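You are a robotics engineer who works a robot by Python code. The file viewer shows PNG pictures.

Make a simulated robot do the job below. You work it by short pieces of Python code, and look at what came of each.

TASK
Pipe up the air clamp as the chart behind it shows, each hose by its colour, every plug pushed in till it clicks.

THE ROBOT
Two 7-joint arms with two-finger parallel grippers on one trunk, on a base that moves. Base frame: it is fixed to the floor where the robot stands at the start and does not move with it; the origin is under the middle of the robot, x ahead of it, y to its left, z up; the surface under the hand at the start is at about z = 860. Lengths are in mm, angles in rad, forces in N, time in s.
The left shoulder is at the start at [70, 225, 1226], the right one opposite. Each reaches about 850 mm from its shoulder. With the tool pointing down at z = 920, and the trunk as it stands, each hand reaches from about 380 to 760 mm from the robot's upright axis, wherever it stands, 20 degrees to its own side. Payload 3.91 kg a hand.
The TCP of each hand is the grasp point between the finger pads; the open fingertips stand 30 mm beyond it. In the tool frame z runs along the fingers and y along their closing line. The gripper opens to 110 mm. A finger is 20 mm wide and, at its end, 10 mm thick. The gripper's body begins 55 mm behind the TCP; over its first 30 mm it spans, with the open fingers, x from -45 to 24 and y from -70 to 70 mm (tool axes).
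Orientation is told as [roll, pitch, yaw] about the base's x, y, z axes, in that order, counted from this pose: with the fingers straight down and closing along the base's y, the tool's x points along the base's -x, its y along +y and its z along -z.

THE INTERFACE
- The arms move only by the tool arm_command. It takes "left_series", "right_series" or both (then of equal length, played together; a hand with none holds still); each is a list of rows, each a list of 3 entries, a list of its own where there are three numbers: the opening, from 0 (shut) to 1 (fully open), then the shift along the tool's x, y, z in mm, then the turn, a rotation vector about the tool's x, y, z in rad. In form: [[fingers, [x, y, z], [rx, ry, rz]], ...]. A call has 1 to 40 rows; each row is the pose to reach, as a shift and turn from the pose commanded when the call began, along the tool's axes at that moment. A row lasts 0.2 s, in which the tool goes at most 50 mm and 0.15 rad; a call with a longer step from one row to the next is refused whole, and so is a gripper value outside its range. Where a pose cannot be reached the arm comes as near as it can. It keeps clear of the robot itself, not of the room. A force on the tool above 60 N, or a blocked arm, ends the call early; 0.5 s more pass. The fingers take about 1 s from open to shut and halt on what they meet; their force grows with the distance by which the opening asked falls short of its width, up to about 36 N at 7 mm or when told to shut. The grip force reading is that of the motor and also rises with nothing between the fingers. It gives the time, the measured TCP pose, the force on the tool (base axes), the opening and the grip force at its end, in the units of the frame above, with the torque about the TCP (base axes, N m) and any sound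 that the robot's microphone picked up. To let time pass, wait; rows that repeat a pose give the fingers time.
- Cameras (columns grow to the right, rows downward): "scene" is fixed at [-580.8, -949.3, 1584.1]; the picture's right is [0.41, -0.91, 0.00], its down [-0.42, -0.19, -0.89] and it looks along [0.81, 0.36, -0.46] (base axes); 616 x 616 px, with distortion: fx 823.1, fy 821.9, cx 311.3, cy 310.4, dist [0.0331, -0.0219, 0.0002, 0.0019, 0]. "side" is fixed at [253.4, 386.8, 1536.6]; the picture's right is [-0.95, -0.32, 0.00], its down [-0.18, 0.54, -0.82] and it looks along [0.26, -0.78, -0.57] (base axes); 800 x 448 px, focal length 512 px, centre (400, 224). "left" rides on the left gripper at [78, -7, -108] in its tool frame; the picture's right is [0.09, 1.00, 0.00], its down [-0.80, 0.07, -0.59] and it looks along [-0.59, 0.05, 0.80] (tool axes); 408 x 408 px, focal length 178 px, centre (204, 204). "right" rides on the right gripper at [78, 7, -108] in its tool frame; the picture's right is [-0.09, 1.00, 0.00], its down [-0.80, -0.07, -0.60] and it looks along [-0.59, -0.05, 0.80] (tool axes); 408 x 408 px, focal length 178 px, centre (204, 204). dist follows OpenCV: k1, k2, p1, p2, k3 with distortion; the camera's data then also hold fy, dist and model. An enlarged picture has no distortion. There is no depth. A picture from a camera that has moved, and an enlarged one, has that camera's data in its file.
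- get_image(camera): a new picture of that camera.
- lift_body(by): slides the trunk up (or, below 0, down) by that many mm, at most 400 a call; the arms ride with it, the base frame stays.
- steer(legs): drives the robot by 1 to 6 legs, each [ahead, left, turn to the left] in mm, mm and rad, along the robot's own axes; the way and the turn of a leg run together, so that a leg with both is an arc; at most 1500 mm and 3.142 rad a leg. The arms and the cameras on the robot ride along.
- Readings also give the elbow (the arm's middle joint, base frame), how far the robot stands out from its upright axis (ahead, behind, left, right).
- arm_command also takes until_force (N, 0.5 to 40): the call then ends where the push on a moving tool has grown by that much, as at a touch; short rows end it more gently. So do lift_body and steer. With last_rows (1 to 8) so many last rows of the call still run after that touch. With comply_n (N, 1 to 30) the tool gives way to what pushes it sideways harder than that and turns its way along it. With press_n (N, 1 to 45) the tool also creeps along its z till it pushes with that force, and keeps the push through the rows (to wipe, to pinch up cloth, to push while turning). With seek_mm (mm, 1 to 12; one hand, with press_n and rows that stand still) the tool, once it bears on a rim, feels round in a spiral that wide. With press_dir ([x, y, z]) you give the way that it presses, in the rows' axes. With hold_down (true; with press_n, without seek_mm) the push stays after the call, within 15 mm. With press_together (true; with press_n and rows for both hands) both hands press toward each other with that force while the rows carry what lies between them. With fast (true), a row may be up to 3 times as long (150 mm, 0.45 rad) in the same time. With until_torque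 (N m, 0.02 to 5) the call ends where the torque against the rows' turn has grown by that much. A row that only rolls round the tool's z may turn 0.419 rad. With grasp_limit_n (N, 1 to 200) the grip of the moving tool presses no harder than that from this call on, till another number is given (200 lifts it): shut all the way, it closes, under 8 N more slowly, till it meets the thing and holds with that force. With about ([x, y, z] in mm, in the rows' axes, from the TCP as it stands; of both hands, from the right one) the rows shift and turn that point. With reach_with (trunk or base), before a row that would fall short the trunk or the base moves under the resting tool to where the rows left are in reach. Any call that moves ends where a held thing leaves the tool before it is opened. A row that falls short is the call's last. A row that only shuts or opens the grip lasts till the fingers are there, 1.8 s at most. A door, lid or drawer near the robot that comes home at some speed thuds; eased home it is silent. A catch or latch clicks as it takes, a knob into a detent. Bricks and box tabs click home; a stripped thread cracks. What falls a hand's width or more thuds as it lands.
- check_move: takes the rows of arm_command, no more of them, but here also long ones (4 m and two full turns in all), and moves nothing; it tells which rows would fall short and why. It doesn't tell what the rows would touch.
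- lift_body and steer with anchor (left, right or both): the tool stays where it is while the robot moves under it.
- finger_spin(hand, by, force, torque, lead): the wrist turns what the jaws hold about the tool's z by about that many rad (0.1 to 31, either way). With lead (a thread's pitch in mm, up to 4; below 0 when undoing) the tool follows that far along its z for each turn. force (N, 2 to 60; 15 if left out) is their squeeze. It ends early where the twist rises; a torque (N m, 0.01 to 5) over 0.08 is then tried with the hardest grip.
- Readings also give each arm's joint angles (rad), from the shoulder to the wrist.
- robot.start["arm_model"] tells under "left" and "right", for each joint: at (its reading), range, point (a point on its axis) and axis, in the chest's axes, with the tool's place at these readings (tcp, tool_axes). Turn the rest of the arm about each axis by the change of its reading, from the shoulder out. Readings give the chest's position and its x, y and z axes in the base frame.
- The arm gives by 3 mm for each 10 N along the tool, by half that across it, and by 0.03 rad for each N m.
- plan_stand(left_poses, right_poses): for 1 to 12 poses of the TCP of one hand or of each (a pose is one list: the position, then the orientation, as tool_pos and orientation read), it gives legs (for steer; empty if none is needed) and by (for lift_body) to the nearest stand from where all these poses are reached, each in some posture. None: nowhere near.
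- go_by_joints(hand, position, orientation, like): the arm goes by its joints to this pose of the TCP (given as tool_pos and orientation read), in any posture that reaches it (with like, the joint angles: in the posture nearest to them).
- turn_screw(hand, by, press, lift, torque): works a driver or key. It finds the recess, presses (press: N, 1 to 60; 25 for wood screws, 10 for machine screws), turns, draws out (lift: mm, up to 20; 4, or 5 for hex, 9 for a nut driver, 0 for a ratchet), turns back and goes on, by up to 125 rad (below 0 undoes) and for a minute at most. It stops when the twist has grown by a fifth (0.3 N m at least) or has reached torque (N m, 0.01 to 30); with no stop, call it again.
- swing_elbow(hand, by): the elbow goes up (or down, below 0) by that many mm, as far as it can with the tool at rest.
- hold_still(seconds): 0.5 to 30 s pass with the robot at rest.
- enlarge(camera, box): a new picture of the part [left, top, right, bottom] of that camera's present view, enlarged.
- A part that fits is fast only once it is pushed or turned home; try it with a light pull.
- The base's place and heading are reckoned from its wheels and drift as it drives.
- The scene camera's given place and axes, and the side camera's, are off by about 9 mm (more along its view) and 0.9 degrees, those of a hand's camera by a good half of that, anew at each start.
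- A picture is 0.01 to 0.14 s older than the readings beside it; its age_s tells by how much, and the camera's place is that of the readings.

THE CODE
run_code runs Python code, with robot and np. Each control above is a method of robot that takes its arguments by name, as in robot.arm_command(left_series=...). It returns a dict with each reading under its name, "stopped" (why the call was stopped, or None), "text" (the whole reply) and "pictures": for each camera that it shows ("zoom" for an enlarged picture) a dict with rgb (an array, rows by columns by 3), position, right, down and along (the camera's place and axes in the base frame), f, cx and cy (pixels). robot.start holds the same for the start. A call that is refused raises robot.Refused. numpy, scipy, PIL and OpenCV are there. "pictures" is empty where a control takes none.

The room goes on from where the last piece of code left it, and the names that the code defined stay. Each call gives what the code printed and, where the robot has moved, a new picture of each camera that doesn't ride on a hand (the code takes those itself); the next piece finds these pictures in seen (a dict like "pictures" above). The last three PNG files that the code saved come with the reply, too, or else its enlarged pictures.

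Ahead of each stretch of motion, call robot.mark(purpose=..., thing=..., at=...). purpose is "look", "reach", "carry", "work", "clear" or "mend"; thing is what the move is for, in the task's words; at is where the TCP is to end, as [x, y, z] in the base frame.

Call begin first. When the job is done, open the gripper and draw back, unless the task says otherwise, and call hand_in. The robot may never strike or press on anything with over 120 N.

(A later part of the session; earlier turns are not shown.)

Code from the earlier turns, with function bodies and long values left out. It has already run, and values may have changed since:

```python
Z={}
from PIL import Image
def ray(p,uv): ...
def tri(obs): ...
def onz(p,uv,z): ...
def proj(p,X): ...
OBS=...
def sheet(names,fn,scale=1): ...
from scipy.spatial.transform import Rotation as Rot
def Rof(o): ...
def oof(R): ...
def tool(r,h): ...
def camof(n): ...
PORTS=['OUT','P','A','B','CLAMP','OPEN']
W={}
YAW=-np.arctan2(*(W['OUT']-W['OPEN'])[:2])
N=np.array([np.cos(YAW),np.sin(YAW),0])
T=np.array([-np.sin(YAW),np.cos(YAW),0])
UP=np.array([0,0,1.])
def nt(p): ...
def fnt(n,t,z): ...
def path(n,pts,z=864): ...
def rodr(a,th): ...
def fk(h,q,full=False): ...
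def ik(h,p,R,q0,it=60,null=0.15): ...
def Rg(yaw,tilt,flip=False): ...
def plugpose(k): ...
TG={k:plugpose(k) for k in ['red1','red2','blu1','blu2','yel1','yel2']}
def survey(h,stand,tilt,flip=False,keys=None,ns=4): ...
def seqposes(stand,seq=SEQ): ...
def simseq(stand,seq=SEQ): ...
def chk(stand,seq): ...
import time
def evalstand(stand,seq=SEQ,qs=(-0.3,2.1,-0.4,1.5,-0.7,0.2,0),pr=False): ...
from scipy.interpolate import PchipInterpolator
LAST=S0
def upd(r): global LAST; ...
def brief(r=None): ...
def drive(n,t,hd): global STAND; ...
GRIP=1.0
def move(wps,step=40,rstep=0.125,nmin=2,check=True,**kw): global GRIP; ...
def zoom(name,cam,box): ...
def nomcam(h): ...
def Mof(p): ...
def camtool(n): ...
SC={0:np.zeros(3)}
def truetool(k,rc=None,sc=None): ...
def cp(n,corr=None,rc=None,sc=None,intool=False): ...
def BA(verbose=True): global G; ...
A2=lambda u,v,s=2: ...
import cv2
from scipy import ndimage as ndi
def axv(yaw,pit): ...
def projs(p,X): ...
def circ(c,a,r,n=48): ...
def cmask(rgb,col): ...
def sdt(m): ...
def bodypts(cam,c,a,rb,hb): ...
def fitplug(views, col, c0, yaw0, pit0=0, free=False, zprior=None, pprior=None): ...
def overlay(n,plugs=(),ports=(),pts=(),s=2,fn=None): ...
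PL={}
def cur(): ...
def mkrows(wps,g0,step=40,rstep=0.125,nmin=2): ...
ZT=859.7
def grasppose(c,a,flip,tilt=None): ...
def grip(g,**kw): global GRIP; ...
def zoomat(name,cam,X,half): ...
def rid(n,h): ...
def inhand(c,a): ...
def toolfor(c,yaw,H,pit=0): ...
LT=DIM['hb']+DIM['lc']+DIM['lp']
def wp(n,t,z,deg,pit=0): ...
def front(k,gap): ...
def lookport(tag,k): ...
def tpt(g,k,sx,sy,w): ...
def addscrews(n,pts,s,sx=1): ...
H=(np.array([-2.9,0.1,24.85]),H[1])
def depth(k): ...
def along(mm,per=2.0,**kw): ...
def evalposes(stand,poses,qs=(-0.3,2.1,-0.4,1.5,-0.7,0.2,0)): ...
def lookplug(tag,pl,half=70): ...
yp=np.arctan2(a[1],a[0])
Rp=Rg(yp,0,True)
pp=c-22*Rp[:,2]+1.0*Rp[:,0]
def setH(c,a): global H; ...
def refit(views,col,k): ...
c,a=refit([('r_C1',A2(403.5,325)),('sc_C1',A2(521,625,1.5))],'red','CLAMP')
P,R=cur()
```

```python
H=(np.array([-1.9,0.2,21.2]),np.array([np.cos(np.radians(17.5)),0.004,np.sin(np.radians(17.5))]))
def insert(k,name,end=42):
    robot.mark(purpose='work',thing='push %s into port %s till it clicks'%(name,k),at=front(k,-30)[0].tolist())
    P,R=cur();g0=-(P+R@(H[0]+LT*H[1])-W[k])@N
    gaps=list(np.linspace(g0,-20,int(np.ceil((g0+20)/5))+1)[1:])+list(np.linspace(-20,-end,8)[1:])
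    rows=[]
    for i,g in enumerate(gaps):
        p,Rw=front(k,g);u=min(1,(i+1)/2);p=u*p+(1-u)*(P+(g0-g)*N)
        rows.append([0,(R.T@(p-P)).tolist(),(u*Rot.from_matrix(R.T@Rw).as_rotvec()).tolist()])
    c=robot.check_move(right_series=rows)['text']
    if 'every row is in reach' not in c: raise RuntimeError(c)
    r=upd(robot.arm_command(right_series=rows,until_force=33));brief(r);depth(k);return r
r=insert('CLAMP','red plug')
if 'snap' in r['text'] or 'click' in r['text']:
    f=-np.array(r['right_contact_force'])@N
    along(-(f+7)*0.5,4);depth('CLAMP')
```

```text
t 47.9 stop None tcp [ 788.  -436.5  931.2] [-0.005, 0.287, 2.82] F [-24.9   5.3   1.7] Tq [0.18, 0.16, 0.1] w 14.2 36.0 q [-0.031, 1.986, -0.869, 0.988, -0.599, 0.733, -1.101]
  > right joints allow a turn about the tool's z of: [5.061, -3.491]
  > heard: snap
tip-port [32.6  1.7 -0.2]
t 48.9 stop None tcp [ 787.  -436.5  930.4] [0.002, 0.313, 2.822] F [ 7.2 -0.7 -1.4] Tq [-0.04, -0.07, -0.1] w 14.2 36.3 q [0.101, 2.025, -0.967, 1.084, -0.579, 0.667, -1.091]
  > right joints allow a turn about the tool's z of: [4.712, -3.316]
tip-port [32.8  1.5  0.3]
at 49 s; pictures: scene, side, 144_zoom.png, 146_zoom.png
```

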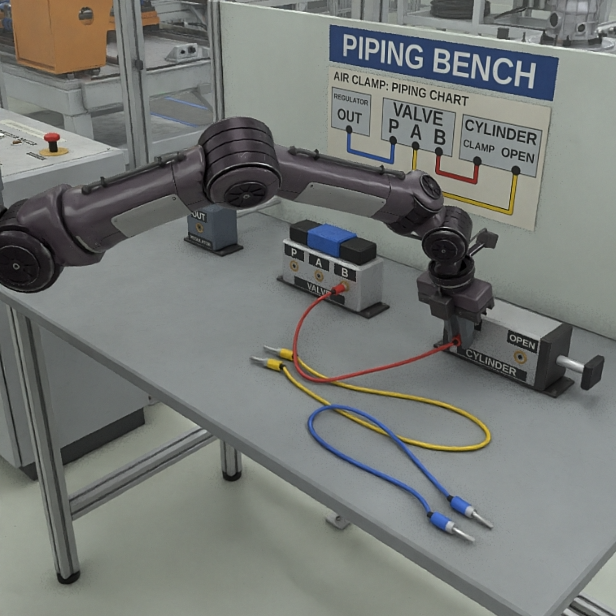

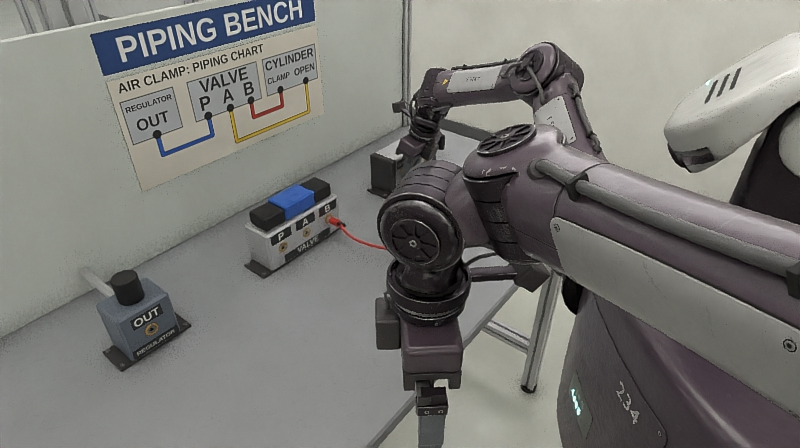

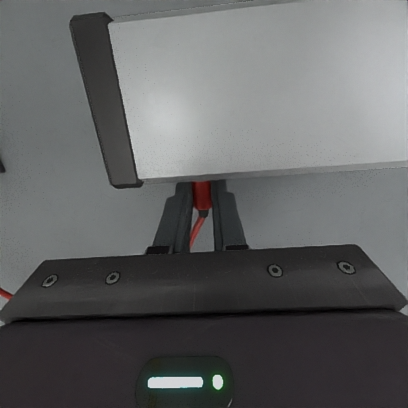

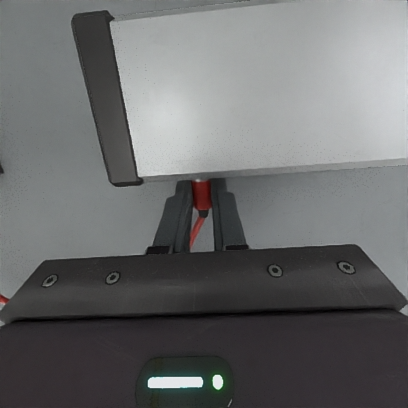

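```python
from scipy.interpolate import splprep,splev
def ntv(p): return np.array([p@N,p@T,p[2]-ZT])
def tow(X): return np.outer(X[:,0],N)+np.outer(X[:,1],T)+np.outer(X[:,2]+ZT,UP)
class Hose:
    # bench axes, z over the table; chain from the held plug's back to the other plug's tip
    def __init__(s,pts,yaw0,yaw1,Lg=200,wp_=150,mu=0.6,n=22,kt=0.8):
        pts=np.array(pts,float);tck,u=splprep(pts.T,s=0,k=3);D=np.array(splev(np.linspace(0,1,400),tck)).T
        L=np.r_[0,np.cumsum(np.linalg.norm(np.diff(D,axis=0),axis=1))];P=np.c_[[np.interp(np.linspace(0,L[-1],n+1),L,D[:,i]) for i in(0,1)]].T
        d=np.diff(P,axis=0);s.l=np.r_[np.linalg.norm(d,axis=1),19];s.L=L[-1]
        th=np.unwrap(np.r_[np.radians(yaw0)+np.pi,np.arctan2(d[:,1],d[:,0]),np.radians(yaw1)])
        s.rest=np.array([rodr([0,0,1],a) for a in np.diff(th)]);s.R=np.array([rodr([0,0,1],a) for a in th[1:]])
        s.n=n+1;s.k=Lg**3/s.l[0];s.kt=kt;s.mu=mu
        s.w=np.r_[s.l[:-1],wp_*0.7,wp_*0.3];s.r=np.r_[np.full(n,3.),7,3]
        s.root=np.r_[P[0],7];s.R0=rodr([0,0,1],th[0]);s.X=s.pos();s.Nn=s.w.copy();s.end=None
    def pos(s):
        X=s.root+np.cumsum(s.R[:,:,0]*s.l[:,None],axis=0);return np.vstack([X,X[-1]+46*s.R[-1][:,0]])
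    def step(s,root,R0,it=6):
        Xp=s.X.copy();s.root=root;s.R0=R0;n=s.n;M=np.tril(np.ones((n+1,n)))*s.l;M[n,n-1]=65
        K=s.k*np.diag([s.kt,1,1])
        for _ in range(it):
            X=s.pos();e=s.R[:,:,0]
            S=np.zeros((n,3,3));S[:,0,1]=e[:,2];S[:,0,2]=-e[:,1];S[:,1,0]=-e[:,2];S[:,1,2]=e[:,0];S[:,2,0]=e[:,1];S[:,2,1]=-e[:,0]
            J=np.einsum('ij,jab->iajb',M,S).reshape(3*n+3,3*n)
            Rp=np.concatenate([R0[None],s.R[:-1]])@s.rest
            ph=Rot.from_matrix(s.R@Rp.transpose(0,2,1)).as_rotvec();Kw=s.R@K@s.R.transpose(0,2,1);tq=np.einsum('iab,ib->ia',Kw,ph)
            g=tq.copy();g[:-1]-=tq[1:];Hs=np.zeros((n,3,n,3))
            for i in range(n):
                Hs[i,:,i]+=Kw[i]
                if i: Hs[i-1,:,i-1]+=Kw[i];Hs[i,:,i-1]-=Kw[i];Hs[i-1,:,i]-=Kw[i]
            kc=40.;pen=s.r-X[:,2];on=(X[:,0]>402)&(pen<25);sm=np.sqrt(pen**2+0.3)
            Nn=kc*0.5*(pen+sm)*on;s.Nn=0.6*s.Nn+0.4*np.minimum(Nn,6*s.w.max())
            dx=X[:,:2]-Xp[:,:2];cf=s.mu*s.Nn/np.sqrt((dx**2).sum(1)+0.02)
            F=np.c_[cf[:,None]*dx,s.w-Nn];Wd=np.c_[cf,cf,kc*on*np.maximum(0.5*(1+pen/sm),0.6/(1+np.abs(pen)))]+0.15
            if s.end is not None:
                F[n-1]+=3000*(X[n-1]-s.end[0]);Wd[n-1]+=3000
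                g[-1]+=30*s.k*Rot.from_matrix(s.R[-1]@s.end[1].T).as_rotvec();Hs[-1,:,-1]+=30*s.k*np.eye(3)
            d=-np.linalg.solve(Hs.reshape(3*n,3*n)+J.T@(Wd.reshape(-1,1)*J),g.ravel()+J.T@F.ravel()).reshape(n,3)
            d*=min(1,0.15/np.abs(d).max());s.R=Rot.from_rotvec(d).as_matrix()@s.R
        s.X=s.pos()
    def run(s,wps,ds=5,far=False):
        wps=np.array(wps,float);d=np.diff(wps,axis=0);u=np.r_[0,np.cumsum(np.maximum(np.linalg.norm(d[:,:3],axis=1),np.abs(d[:,3])*5.5))];f=PchipInterpolator(u,wps);tr=[]
        for x in f(np.r_[np.arange(0,u[-1],ds),[u[-1]]*5]):
            if far: s.end=(x[:3],rodr([0,0,1],np.radians(x[3])));s.step(s.root,s.R0)
            else: R0=rodr([0,0,1],np.radians(x[3])+np.pi);s.step(x[:3]+19*R0[:,0],R0)
            tr.append(np.vstack([s.root,s.X]))
        return np.array(tr)
    def free(s):
        a=s.X[-1]-s.X[-2];return np.r_[s.X[-2],np.degrees(np.arctan2(a[1],a[0]))].round()
def tr2(n,pts): return [ntv(onz(cp(n),u,ZT+3.5))[:2] for u in pts]
redp=[ntv(W['red1back'])[:2]]+tr2('sc_red',[(391,220),(375,145),(320,100),(255,87),(180,105),(130,155),(150,215),(215,295)])+[ntv(W['red2back'])[:2]]
blup=[ntv(W['blu1back'])[:2]]+tr2('sc_hose',[(420,369),(360,306),(300,261),(240,241),(195,247),(177,277),(200,314),(260,352),(340,389),(400,419)])+[ntv(W['blu2back'])[:2]]
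yelp=[ntv(W['yel1back'])[:2]]+tr2('sc_hose',[(175,154),(235,183),(310,201),(400,216),(480,234),(540,265),(568,297),(550,320),(480,327),(400,311),(320,284),(230,240),(160,196)])+[ntv(W['yel2back'])[:2]]
zoom('sc_h3','scene',[230,250,510,530])
DT={n:ndi.distance_transform_edt(~cmask(Z[n]['rgb'],'red')) for n in['sc_h1','sd_h1','sc_h2','sc_h3']}
def score(X,n):
    c=cp(n);Xw=tow(X[:-1]);uv=projs(c,Xw);return (ndi.map_coordinates(DT[n],[uv[:,1],uv[:,0]],order=1,mode='nearest')*np.linalg.norm(Xw-c['position'],axis=1)/c['f']).mean().round(1)
RP1=[(564,99,7,-108),(566,94,40,-104),(615,-45,70,-55),(700,-168,56,-8),(739,-181,50,0),(783,-181,50,0)]
t0=time.time()
for Lg in [130,180,240]:
  for w_ in [60,200]:
    for mu in [0.4,1.0]:
        h=Hose(redp,-108,-107.5,Lg,w_,mu);tr=h.run(RP1,8);print(Lg,w_,mu,h.free(),tr[-1][:,2].max().round(),score(tr[-1],'sc_h1'),score(tr[-1],'sd_h1'))
print(time.time()-t0)
```

```text
130 60 0.4 [ 393.  -43.   -0. -165.] 50.0 4.5 6.3
130 60 1.0 [420.  55.   4. 178.] 50.0 14.2 26.6
130 200 0.4 [ 414.   12.    1. -176.] 50.0 5.4 13.6
130 200 1.0 [ 465.   74.    2. -179.] 50.0 22.0 42.8
180 60 0.4 [ 695. -311.    4.  -44.] 50.0 55.4 82.0
180 60 1.0 [ 401. -103.    0. -151.] 50.0 14.9 18.6
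180 200 0.4 [ 479. -267.    2. -111.] 50.0 50.0 69.1
180 200 1.0 [ 412.    5.    2. -175.] 50.0 6.1 12.2
240 60 0.4 [ 778. -240.    5.   -7.] 50.0 49.6 70.0
240 60 1.0 [ 759. -264.    5.  -18.] 50.0 50.8 73.2
240 200 0.4 [ 768. -254.    2.  -13.] 50.0 50.5 71.6
240 200 1.0 [ 581. -317.    2.  -80.] 50.0 51.7 84.5
2.0921738147735596
at 49 s; pictures: 148_zoom.png
```

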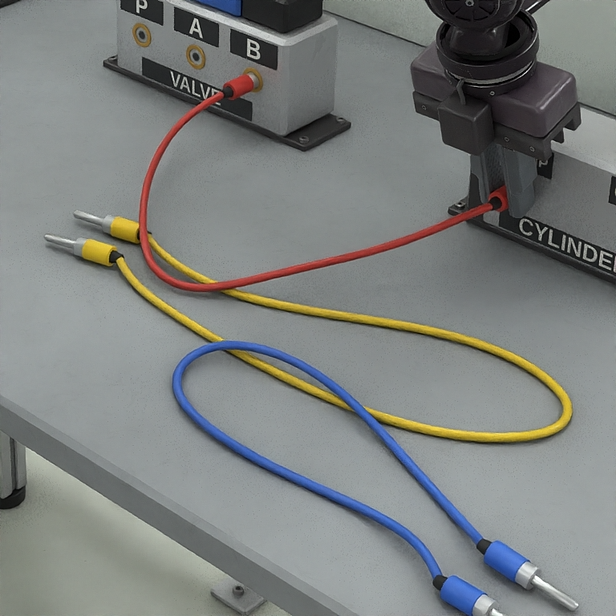

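```python
import copy
res=[]
for Lg in [110,125,140,160,180]:
  for w_ in [50,100,200,350]:
    for mu in [0.3,0.5,0.8]:
        h=Hose(redp,-108,-107.5,Lg,w_,mu);tr=h.run(RP1,8);f=h.free();s1=score(tr[-1],'sc_h1')+score(tr[-1],'sd_h1')
        if s1>30: continue
        t2=h.run([(*h.X[-2],f[3]-360*(f[3]>0)),(384,-15,40,-172),(378,-130,140,-148),(368,-270,170,-120),(517,-457,170,-120)],8,True)
        t3=h.run([(517,-457,170,-120),(635,-478,125,-62),(712,-453,60,-8),(739,-446,50,0),(783,-446,50,0)],8,True)
        res.append((s1+score(t2[-1],'sc_h2')+score(t3[-1],'sc_h3'),Lg,w_,mu,f,s1,score(t2[-1],'sc_h2'),score(t3[-1],'sc_h3'),t3[-1]))
res.sort(key=lambda r:r[0])
for r in res[:8]: print(r[:-1])
REDX=res[0][-1];PAR=[r[1:4] for r in res[:4]]
def plot(trs,extra=(),sc=0.6,title=''):
    im=np.full((int(620*sc),int(1350*sc),3),255,np.uint8)
    px=lambda X:np.c_[(500-np.array(X)[:,1])*sc,(880-np.array(X)[:,0])*sc].astype(np.int32)
    cv2.polylines(im,[px([(880,478),(403,478),(403,-816),(880,-816)])],False,(0,0,0),1)
    for k in PORTS: cv2.circle(im,tuple(int(v) for v in px([ntv(W[k])])[0]),4,(0,0,0),-1)
    for X,col in extra: cv2.polylines(im,[px(X)],False,col,2,cv2.LINE_AA)
    for j,tr in enumerate(trs):
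        if j==0:
            for X in tr[::16]: cv2.polylines(im,[px(X)],False,(190,190,190),1,cv2.LINE_AA)
        cv2.polylines(im,[px(tr[:,-2])],False,(0,160,0),1,cv2.LINE_AA)
        cv2.polylines(im,[px(tr[-1])],False,(0,0,255),1,cv2.LINE_AA);cv2.polylines(im,[px(tr[-1][-3:])],False,(0,0,120),3,cv2.LINE_AA)
    cv2.putText(im,title,(20,15),0,0.5,(0,0,0));return im
YX=np.array([ntv(W['yel1tip'])[:2]]+yelp+[ntv(W['yel2tip'])[:2]])
EX=[(REDX,(255,0,0)),(YX,(220,190,0))]
C={'a':[(491,-654,7,-90),(492,-645,55,-90),(500,-400,80,-90),(520,-100,80,-85),(640,170,70,-50),(715,228,55,-8),(739,235,50,0),(783,235,50,0)],
'b':[(491,-654,7,-90),(495,-645,70,-90),(540,-400,150,-90),(570,-100,160,-80),(660,170,100,-40),(715,228,55,-8),(739,235,50,0),(783,235,50,0)],
'c':[(491,-654,7,-90),(500,-645,70,-88),(570,-400,160,-65),(630,-100,170,-38),(690,170,90,-12),(720,228,55,-2),(739,235,50,0),(783,235,50,0)],
'd':[(491,-654,7,-90),(500,-645,70,-88),(560,-450,160,-75),(630,-220,160,-45),(690,-90,90,-12),(720,-55,55,-2),(739,-50,50,0),(783,-50,50,0)]}
ims=[]
for k,w in C.items():
    trs=[]
    for p in PAR:
        h=Hose(blup,-90.5,-90.3,*p);trs.append(h.run(w,8));print(k,p,h.free(),trs[-1][:,-2,0].min().round())
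    ims.append(plot(trs,EX,title=k))
Image.fromarray(np.vstack([np.hstack(ims[:2]),np.hstack(ims[2:])])).save('a.png')
```

```text
(np.float64(11.0), 160, 100, 0.8, array([ 397.,   -5.,   -1., -173.]), np.float64(8.3), np.float64(1.5), np.float64(1.2))
(np.float64(13.799999999999999), 140, 100, 0.5, array([ 396.,  -11.,   -2., -172.]), np.float64(5.0), np.float64(7.6), np.float64(1.2))
(np.float64(15.2), 160, 200, 0.5, array([ 395.,  -41.,   -5., -166.]), np.float64(12.5), np.float64(1.5), np.float64(1.2))
(np.float64(18.500000000000004), 180, 200, 0.8, array([ 400.,  -26.,   -4., -168.]), np.float64(10.100000000000001), np.float64(7.1), np.float64(1.3))
(np.float64(18.599999999999998), 140, 350, 0.3, array([ 410.,  -13.,   -1., -172.]), np.float64(9.8), np.float64(7.6), np.float64(1.2))
(np.float64(18.7), 160, 50, 0.8, array([ 395.,  -56.,    0., -161.]), np.float64(16.0), np.float64(1.5), np.float64(1.2))
(np.float64(20.599999999999998), 160, 350, 0.5, array([ 417.,    3.,   -1., -175.]), np.float64(17.9), np.float64(1.5), np.float64(1.2))
(np.float64(22.5), 125, 200, 0.3, array([ 405.,   -8.,    1., -173.]), np.float64(7.8), np.float64(13.5), np.float64(1.2))
a (160, 100, 0.8) [514. -53.   3. -84.] 452.0
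a (140, 100, 0.5) [508. -49.   4. -85.] 452.0
a (160, 200, 0.5) [501. -16.   2. -87.] 452.0
a (180, 200, 0.8) [503. -28.   2. -87.] 452.0
b (160, 100, 0.8) [566. -88.   3. -75.] 452.0
b (140, 100, 0.5) [560. -87.   4. -77.] 452.0
b (160, 200, 0.5) [550. -54.   2. -78.] 452.0
b (180, 200, 0.8) [551. -60.   2. -78.] 452.0
c (160, 100, 0.8) [ 577. -113.    3.  -77.] 452.0
c (140, 100, 0.5) [ 580. -112.    4.  -76.] 452.0
c (160, 200, 0.5) [567. -83.   2. -77.] 452.0
c (180, 200, 0.8) [560. -90.   2. -79.] 452.0
d (160, 100, 0.8) [ 549. -381.    3.  -80.] 452.0
d (140, 100, 0.5) [ 545. -382.    4.  -81.] 452.0
d (160, 200, 0.5) [ 536. -352.    2.  -82.] 452.0
d (180, 200, 0.8) [ 533. -357.    2.  -83.] 452.0
at 49 s; pictures: a.png
```

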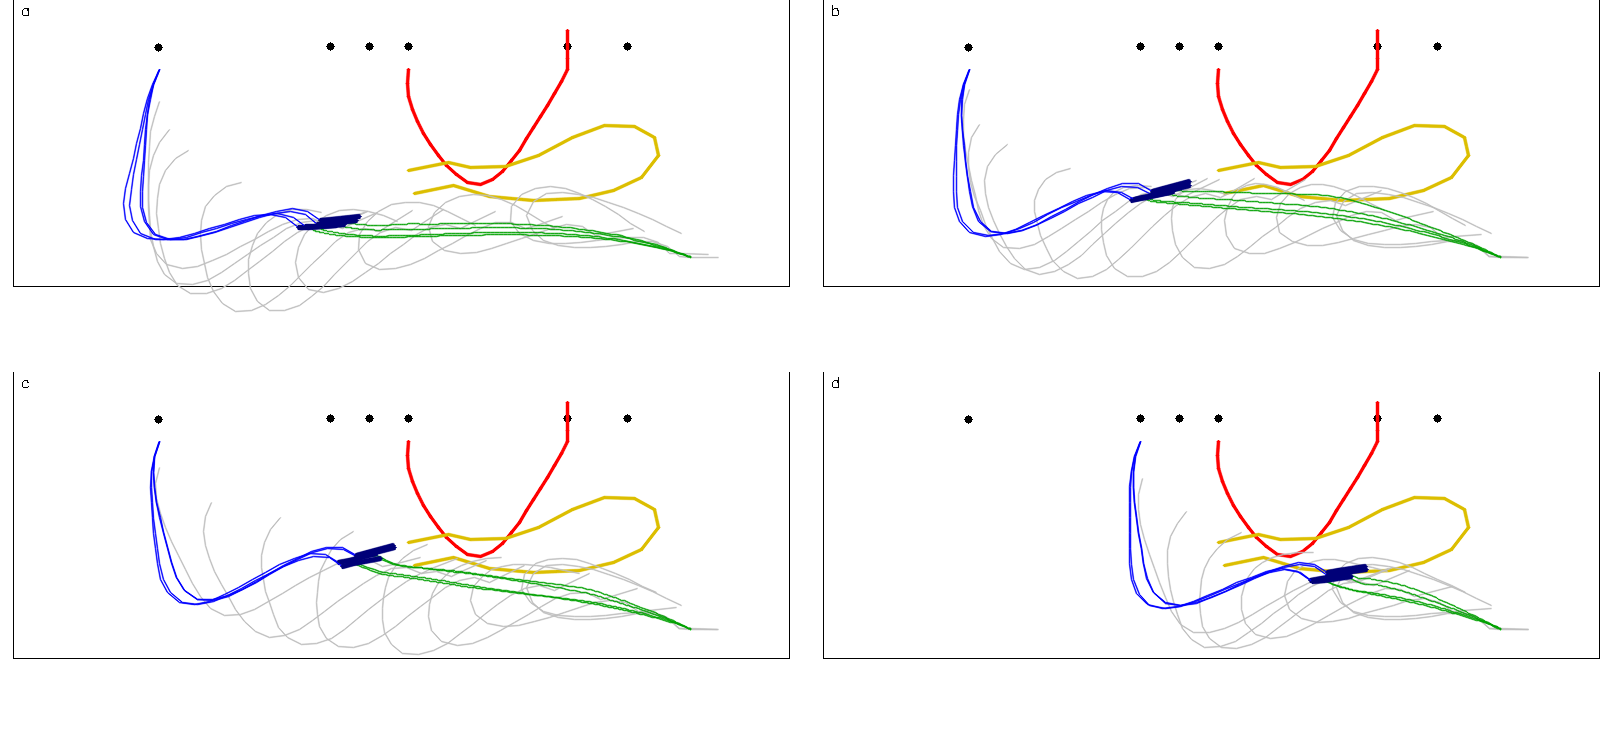

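```python
P,R=cur()
robot.mark(purpose='clear',thing='red plug in cylinder port CLAMP',at=(P-45*R[:,2]).tolist())
grip(0.3)
zoom('sc_blu2','scene',[410,470,510,570])
PL['blu1']=fitplug([('sc_blu2',(497,341)),('sd_blu',(446,150))],'blue',PL['blu1'][0],TG['blu1'][1])
pg,Rr=grasppose(*PL['blu1'],True)
robot.mark(purpose='reach',thing='blue hose, first plug',at=pg.tolist())
P,R=cur()
move([(P-40*R[:,2]-8*N,R),(fnt(630,-560,990),Rg(YAW-np.radians(45),0.24,True)),(pg+[0,0,40],Rr,0.27)])
lookplug('b1',PL['blu1'],65)
zoomat('sc_C4','scene',W['CLAMP'],52);sheet(['sc_C4'],'c.png')
```

```text
t 50.6 stop None tcp [ 783.3 -436.7  932.2] [0.002, 0.313, 2.821] F [ 0.2 -1.  -0.4] Tq [0.0, -0.02, -0.02] w 33.3 0.1 q [0.096, 2.023, -0.963, 1.079, -0.583, 0.67, -1.093]
  > right_mean force: [1.3, -0.44, -1.08]
  > right joints allow a turn about the tool's z of: [4.712, -3.491]
plug [ 492.  -652.3  867.8] yaw -90.9 pitch -4.0 [] cost 30.6
t 55.2 stop None tcp [ 496.9 -643.5  933.5] [0.006, 0.176, 1.226] F [ 0.3  0.6 -0.8] Tq [-0.02, -0.01, -0.01] w 30.3 0.2 q [0.78, 2.292, -1.731, 1.147, -0.96, 0.588, -0.195]
  > right joints allow a turn about the tool's z of: [3.491, -4.538]
at 55 s; pictures: scene, side, a.png, b.png, c.png
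```

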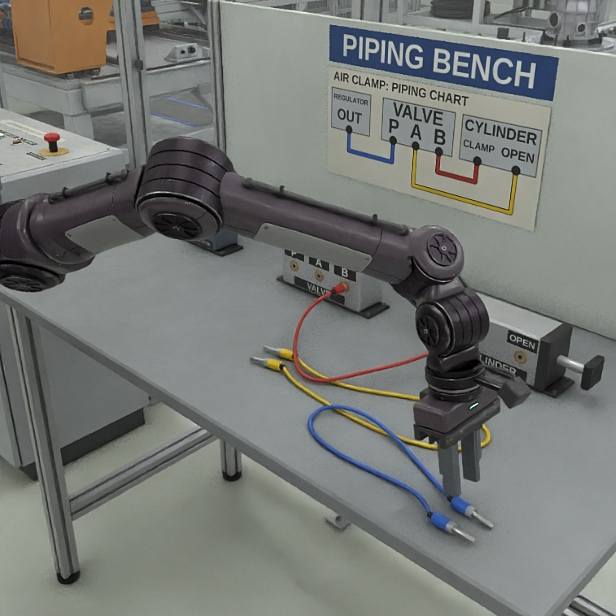

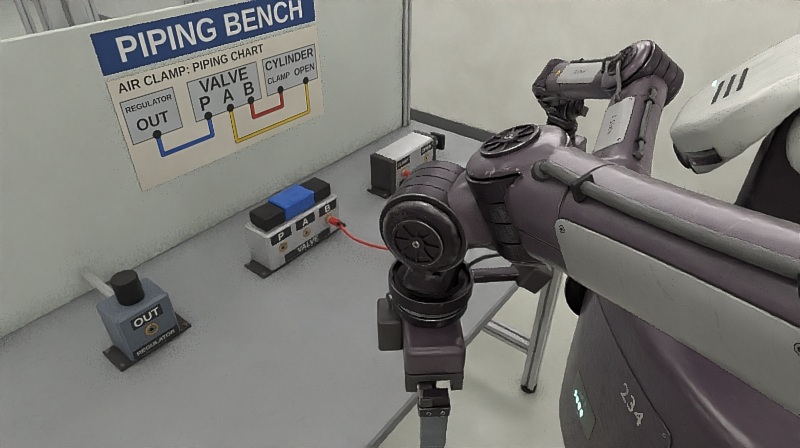

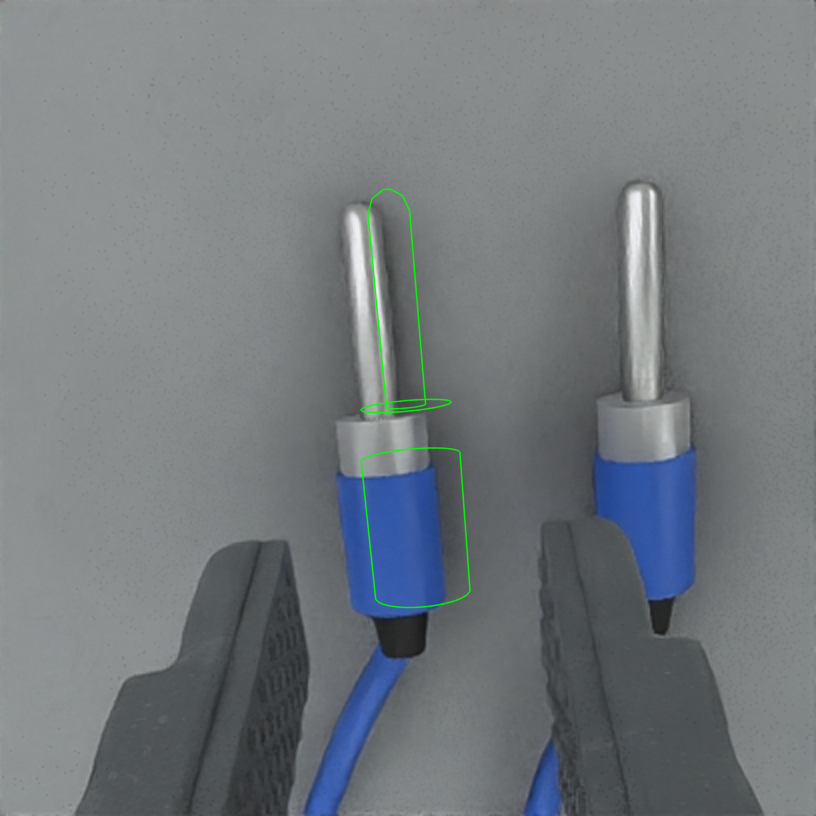

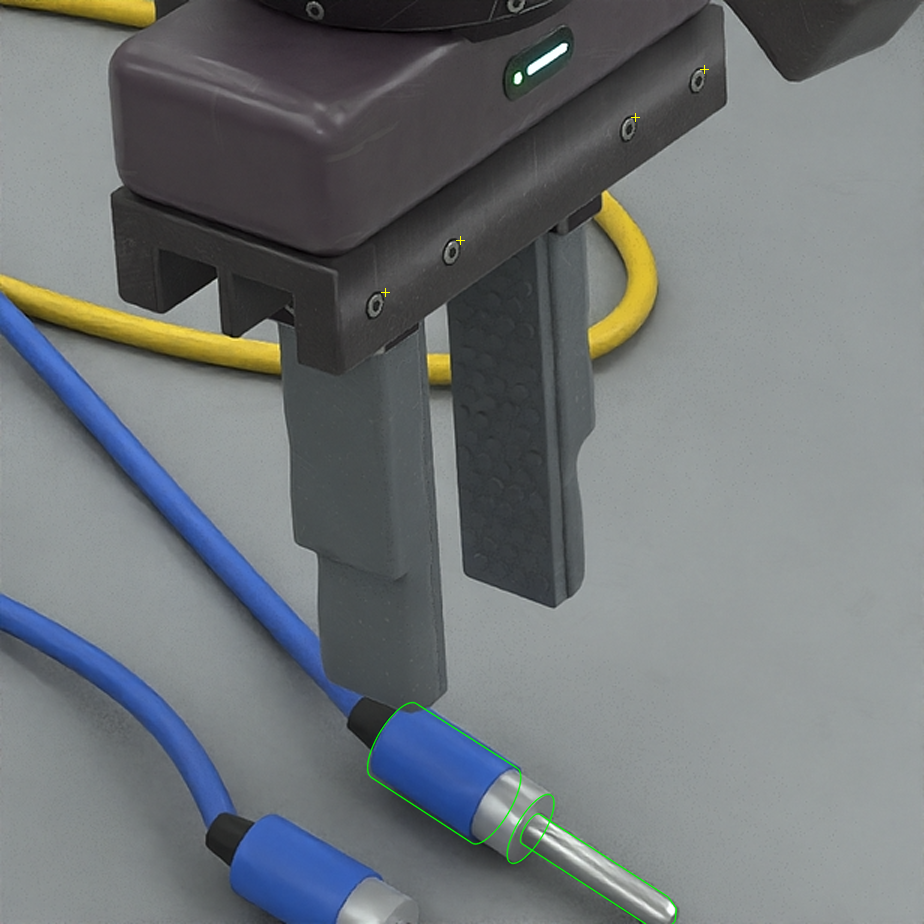

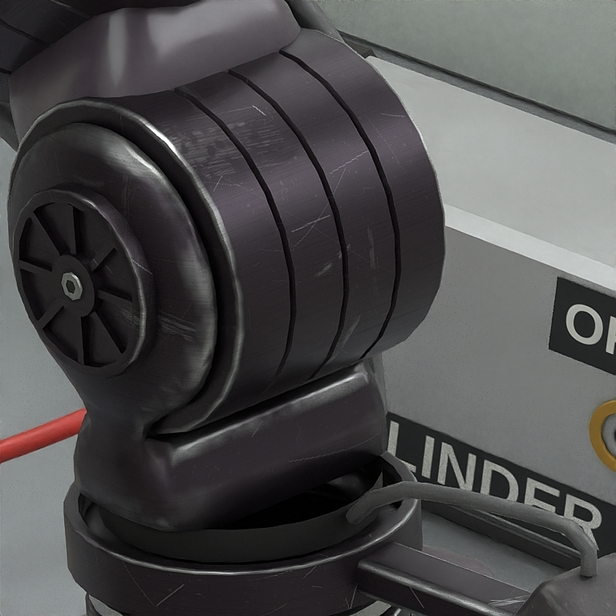

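```python
addscrews('sc_b1',[(376,305),(451.5,252),(628.5,128.5),(698.5,80.5)],1.5)
OBS['blu1tip'].append(('r_b1',A2(361,202)));OBS['blu2tip'].append(('r_b1',A2(640,181)))
BA()
PL['blu1']=fitplug([('sc_blu2',(497,341)),('r_b1',A2(362,222))],'blue',PL['blu1'][0],TG['blu1'][1])
pg,Rr=grasppose(*PL['blu1'],True);print(nt(pg),nt(cur()[0]))
def descend(pg,Rr,g=0.27):
    move([(pg+[0,0,20],Rr,g),(pg,Rr,g)],step=8,until_force=4)
descend(pg,Rr)
P,R=cur();print(nt(P),R.T@(PL['blu1'][0]-P))
lookplug('b2',PL['blu1'],80)
```

```text
cost 21.897793323847154
[-4.168  7.077 22.28  -0.008 -0.004 -0.008] [ 1.04  -3.712 13.599  0.002  0.004 -0.005]
[ 23.404  25.23   45.923 -63.662   9.681  16.286 -47.978   5.557   0.762]
{0: array([0., 0., 0.]), 1: array([-0.347, -0.932, -0.005]), 2: array([-0.765, -0.268, -0.008]), 3: array([-1.781,  0.902, -0.012])}
('right', 31.8) [ 0.152  0.177  0.48  -0.001  0.    -0.   ] tcpread-camderived [-0.81   0.268 -0.271]
('right', 34.5) [-0.115 -0.208 -0.515 -0.    -0.     0.   ] tcpread-camderived [-0.666 -0.289  0.315]
('right', 44.2) [ 0.413  0.069 -0.242 -0.    -0.     0.   ] tcpread-camderived [ 0.668 -0.073 -0.354]
('right', 55.2) [-0.495  0.002  0.102  0.    -0.     0.   ] tcpread-camderived [-1.081  0.026 -0.121]
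OUT [801.2 234.8 909.8] [2.1 2.  0.8]
P [801.6 -50.4 909.8] [1.6 1.7 0.8]
A [ 801.5 -115.7  909.8] [1.6 1.7 0.8]
B [ 801.6 -180.9  909.8] [1.6 1.7 0.8]
CLAMP [ 802.1 -445.6  909.8] [1.8 1.8 0.8]
OPEN [ 802.2 -545.5  909.8] [2.  1.9 0.8]
plug [ 492.6 -651.9  868. ] yaw -91.4 pitch -4.2 [] cost 12.8
[ 492.7 -647.7  891.9] [ 487.5 -648.7  933.7]
t 57.4 stop None tcp [ 503.3 -642.4  891. ] [-0.005, 0.175, 1.221] F [ 0.2 -0.2  0.8] Tq [0.03, 0.02, 0.02] w 30.2 0.0 q [0.869, 2.239, -1.819, 1.138, -0.895, 0.531, -0.157]
  > right joints allow a turn about the tool's z of: [3.491, -4.363]
[ 493.4 -647.7  891.1] [ 0.123  0.783 23.437]
at 57 s; pictures: scene, side, a.png, b.png
```

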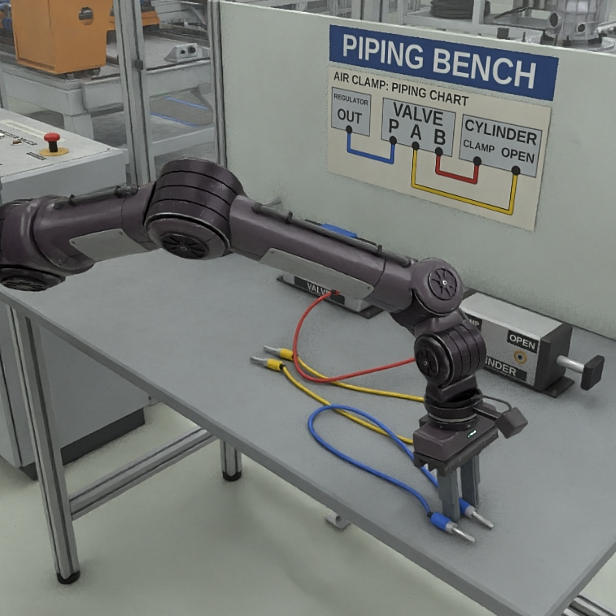

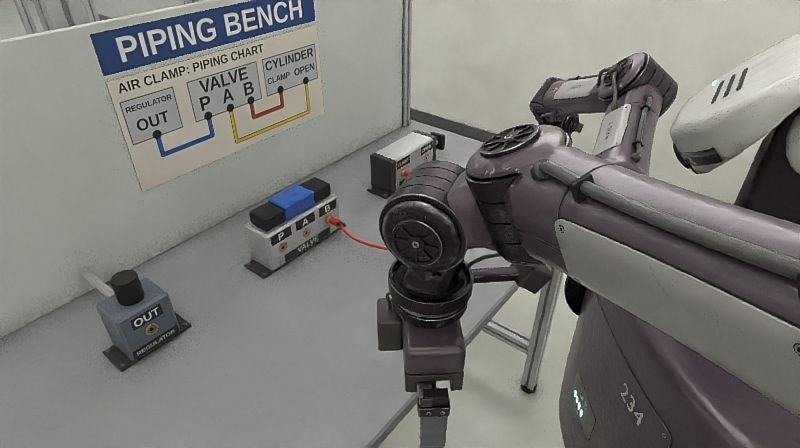

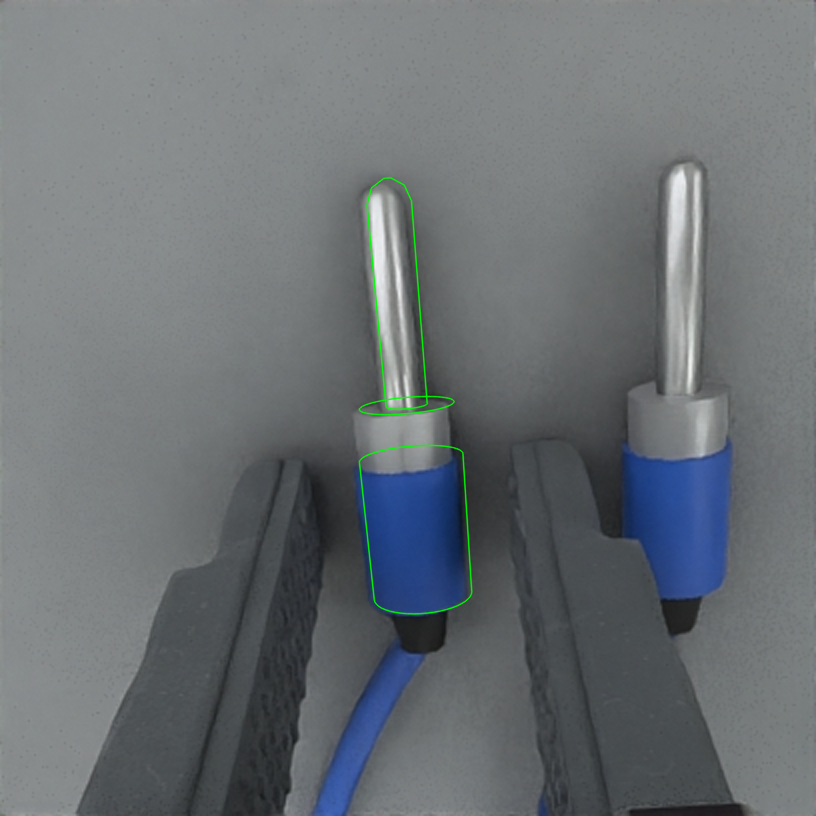

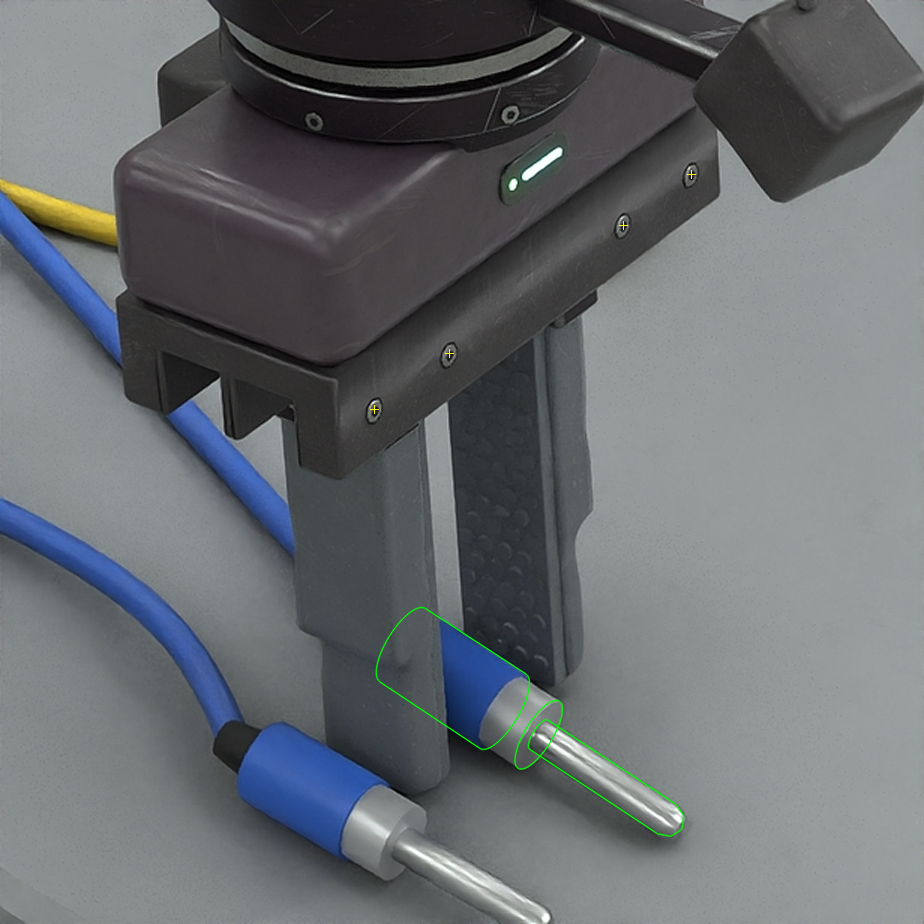

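```python
grip(0)
lookplug('b3',PL['blu1'],80)
setH(*PL['blu1'])
def wz(w): return [wp(n,t,z+ZT,y) for n,t,z,y in w]
def chkpath(wps,shift=np.zeros(3),step=44):
    rows=mkrows([(w[0]-shift,w[1],GRIP) for w in wps],GRIP,step,0.14)
    if len(rows)>40: rows=rows[::-2][::-1]
    print(len(rows),robot.check_move(right_series=rows)['text'])
END=[(716,230,55,-8),(739,235,50,0),(783,235,50,0)]
C={'a':([(492,-652,7,-91),(494,-646,55,-91),(515,-420,95,-96),(535,-180,100,-98)],[(650,170,80,-55)]),
'b':([(492,-652,7,-91),(494,-646,55,-91),(520,-420,85,-96),(555,-180,85,-92)],[(660,170,75,-48)]),
'c':([(492,-652,7,-91),(494,-646,55,-91),(515,-420,105,-93),(540,-180,125,-90)],[(650,170,90,-48)]),
'd':([(492,-652,7,-91),(494,-646,55,-91),(520,-420,80,-93),(550,-200,80,-88),(590,-90,80,-72)],[(660,190,70,-38)])}
ims=[]
for k,(w1,w2) in C.items():
    trs=[];m=tuple(np.array(w1[-1])+[20,190,0,0])
    for p in PAR:
        h=Hose(blup,-90.5,-90.3,*p);trs.append(np.vstack([h.run(w1,8),h.run([w1[-1],m],8),h.run([m]+w2+END,8)]));print(k,p,h.free(),trs[-1][:,:,0].min().round())
    ims.append(plot(trs,EX,title=k))
    chkpath(wz(w1[1:]+[tuple(np.array(w)-[20,190,0,0]) for w in w2+END]))
Image.fromarray(np.vstack([np.hstack(ims[:2]),np.hstack(ims[2:])])).save('c.png')
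```

```text
t 58.2 stop None tcp [ 500.9 -642.9  891.1] [-0.002, 0.173, 1.221] F [-2.1  1.2  2.5] Tq [0.01, 0.05, 0.02] w 14.1 36.3 q [0.867, 2.236, -1.82, 1.134, -0.897, 0.534, -0.159]
  > right_mean force: [-0.35, 0.41, 1.98]
  > right joints allow a turn about the tool's z of: [3.491, -4.363]
in hand [ 0.244 -1.653 23.67 ] [ 0.969 -0.002  0.245] 14.194889454526818
a (160, 100, 0.8) [545. -56.   3. -77.] 395.0
a (140, 100, 0.5) [540. -53.   4. -78.] 399.0
a (160, 200, 0.5) [540.   8.   2. -77.] 421.0
a (180, 200, 0.8) [537. -21.   2. -78.] 413.0
33 every row is in reach
b (160, 100, 0.8) [545. -61.   3. -77.] 392.0
b (140, 100, 0.5) [542. -58.   4. -78.] 396.0
b (160, 200, 0.5) [539. -13.   2. -78.] 417.0
b (180, 200, 0.8) [537. -30.   2. -79.] 410.0
31 every row is in reach
c (160, 100, 0.8) [547. -70.   3. -78.] 394.0
c (140, 100, 0.5) [540. -68.   4. -79.] 396.0
c (160, 200, 0.5) [535. -25.   2. -79.] 410.0
c (180, 200, 0.8) [536. -38.   2. -79.] 405.0
31 every row is in reach
d (160, 100, 0.8) [541. -60.   3. -78.] 381.0
d (140, 100, 0.5) [538. -56.   4. -78.] 382.0
d (160, 200, 0.5) [531. -20.   2. -80.] 395.0
d (180, 200, 0.8) [529. -30.   2. -81.] 388.0
29 every row is in reach
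at 58 s; pictures: scene, side, a.png, b.png, c.png
```

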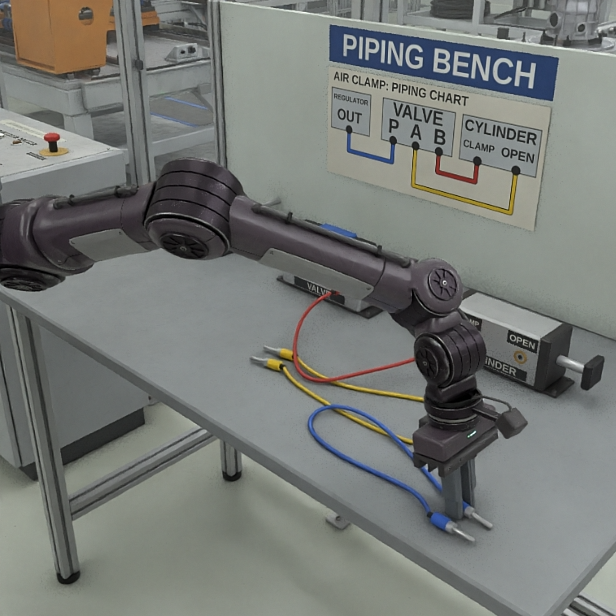

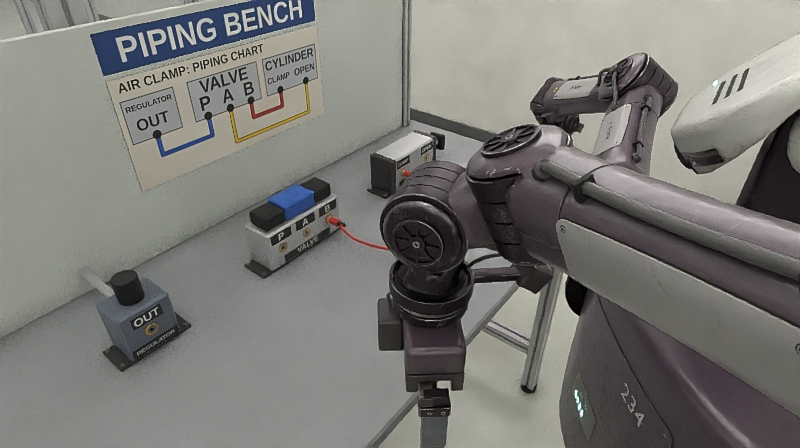

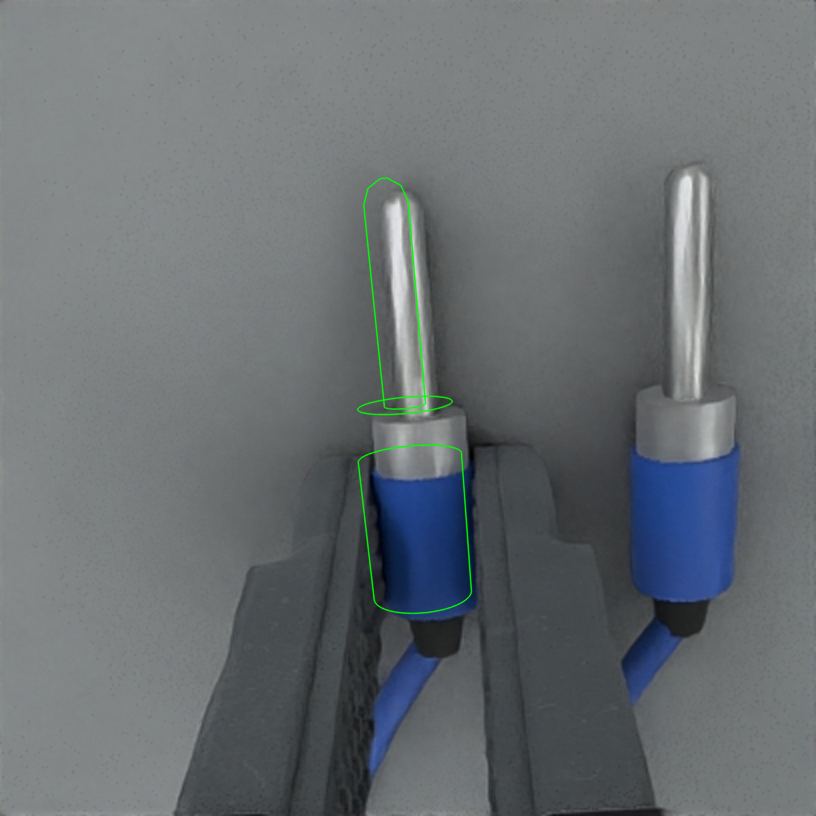

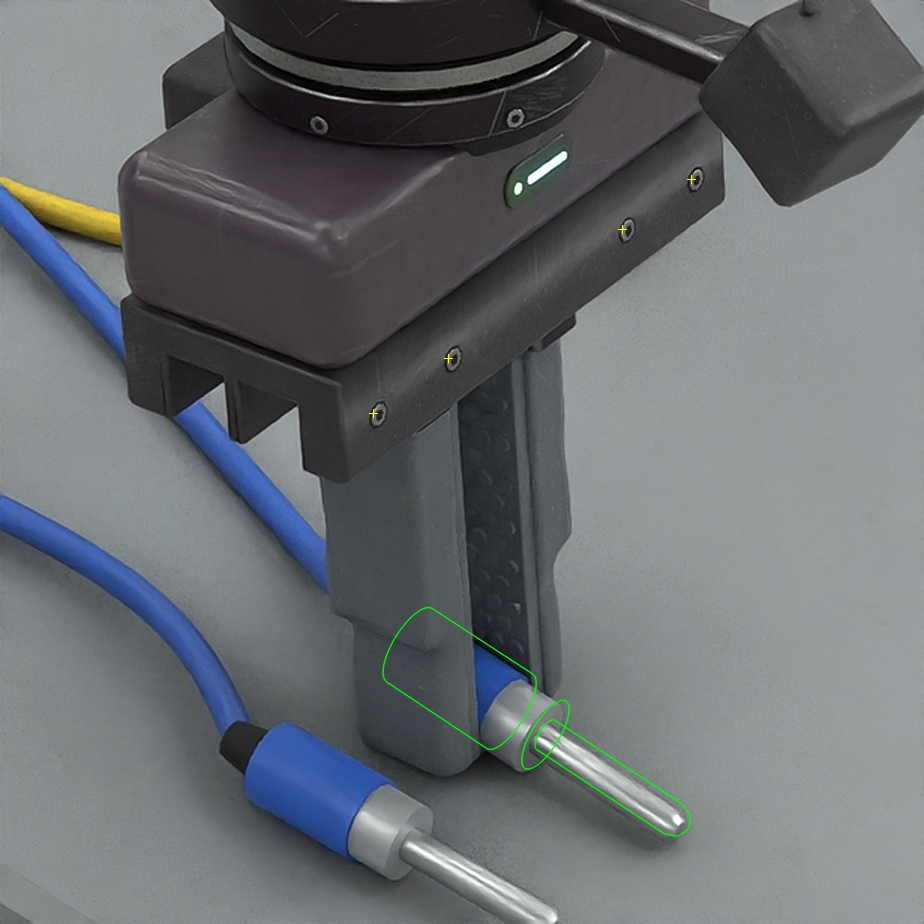

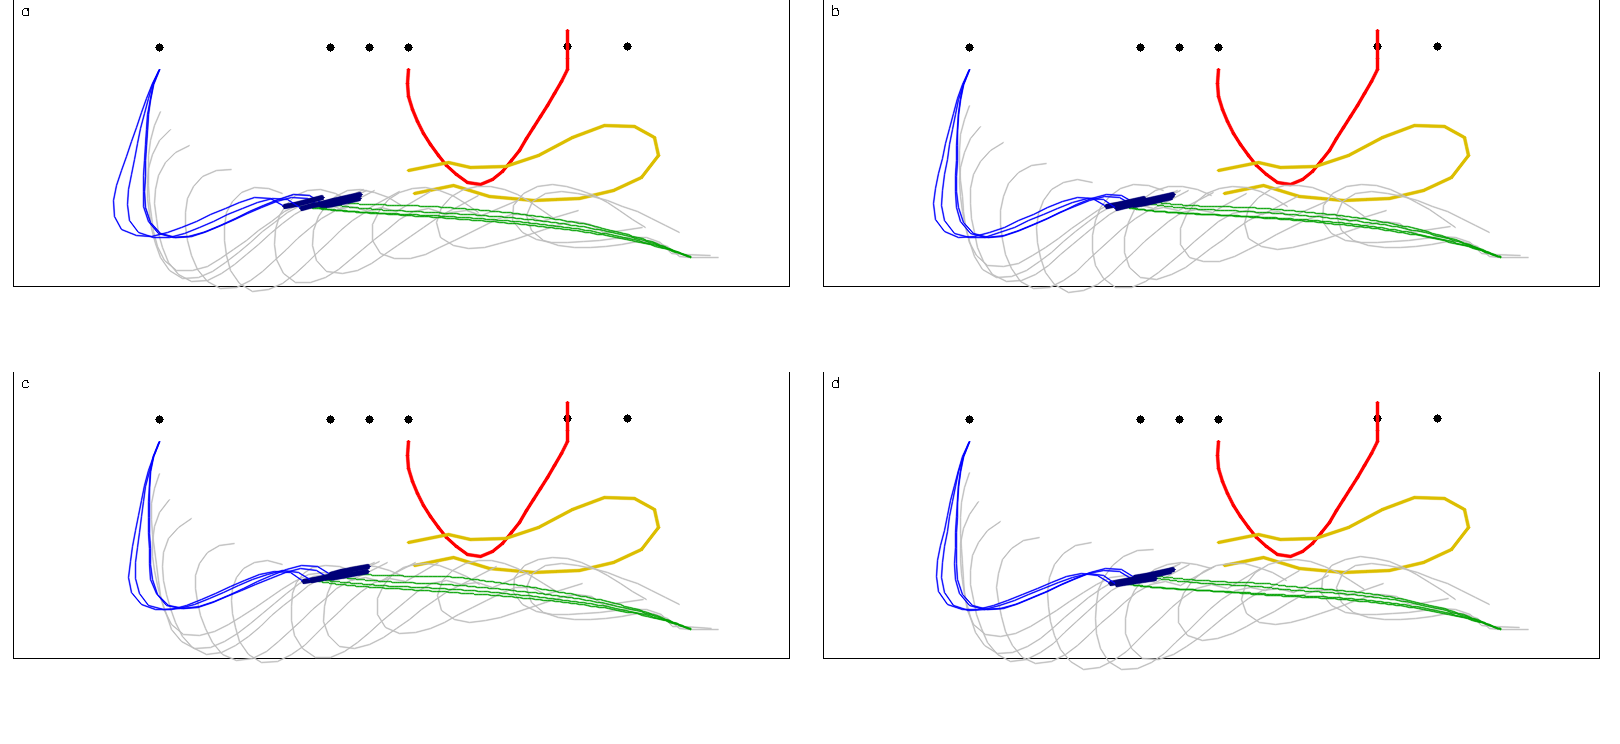

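```python
H=(np.array([-0.7,0.2,23.8]),H[1])
robot.mark(purpose='carry',thing='blue hose, first plug, to regulator port OUT',at=front('OUT',0)[0].tolist())
move(wz([(493,-647,55,-91),(510,-420,95,-95),(530,-180,98,-97)]))
zoom('sc_h4','scene',[100,250,450,600]);sheet(['sc_h4'],'a.png')
```

```text
t 61.7 stop None tcp [ 534.1 -169.1  982.6] [0.0, 0.248, 1.126] F [ 0.1  0.1 -0.8] Tq [-0.01, 0.02, 0.01] w 14.1 36.4 q [0.265, 2.353, -0.389, 2.279, -1.292, 0.475, 1.299]
  > right joints allow a turn about the tool's z of: [1.745, -4.363]
at 62 s; pictures: scene, side, a.png
```

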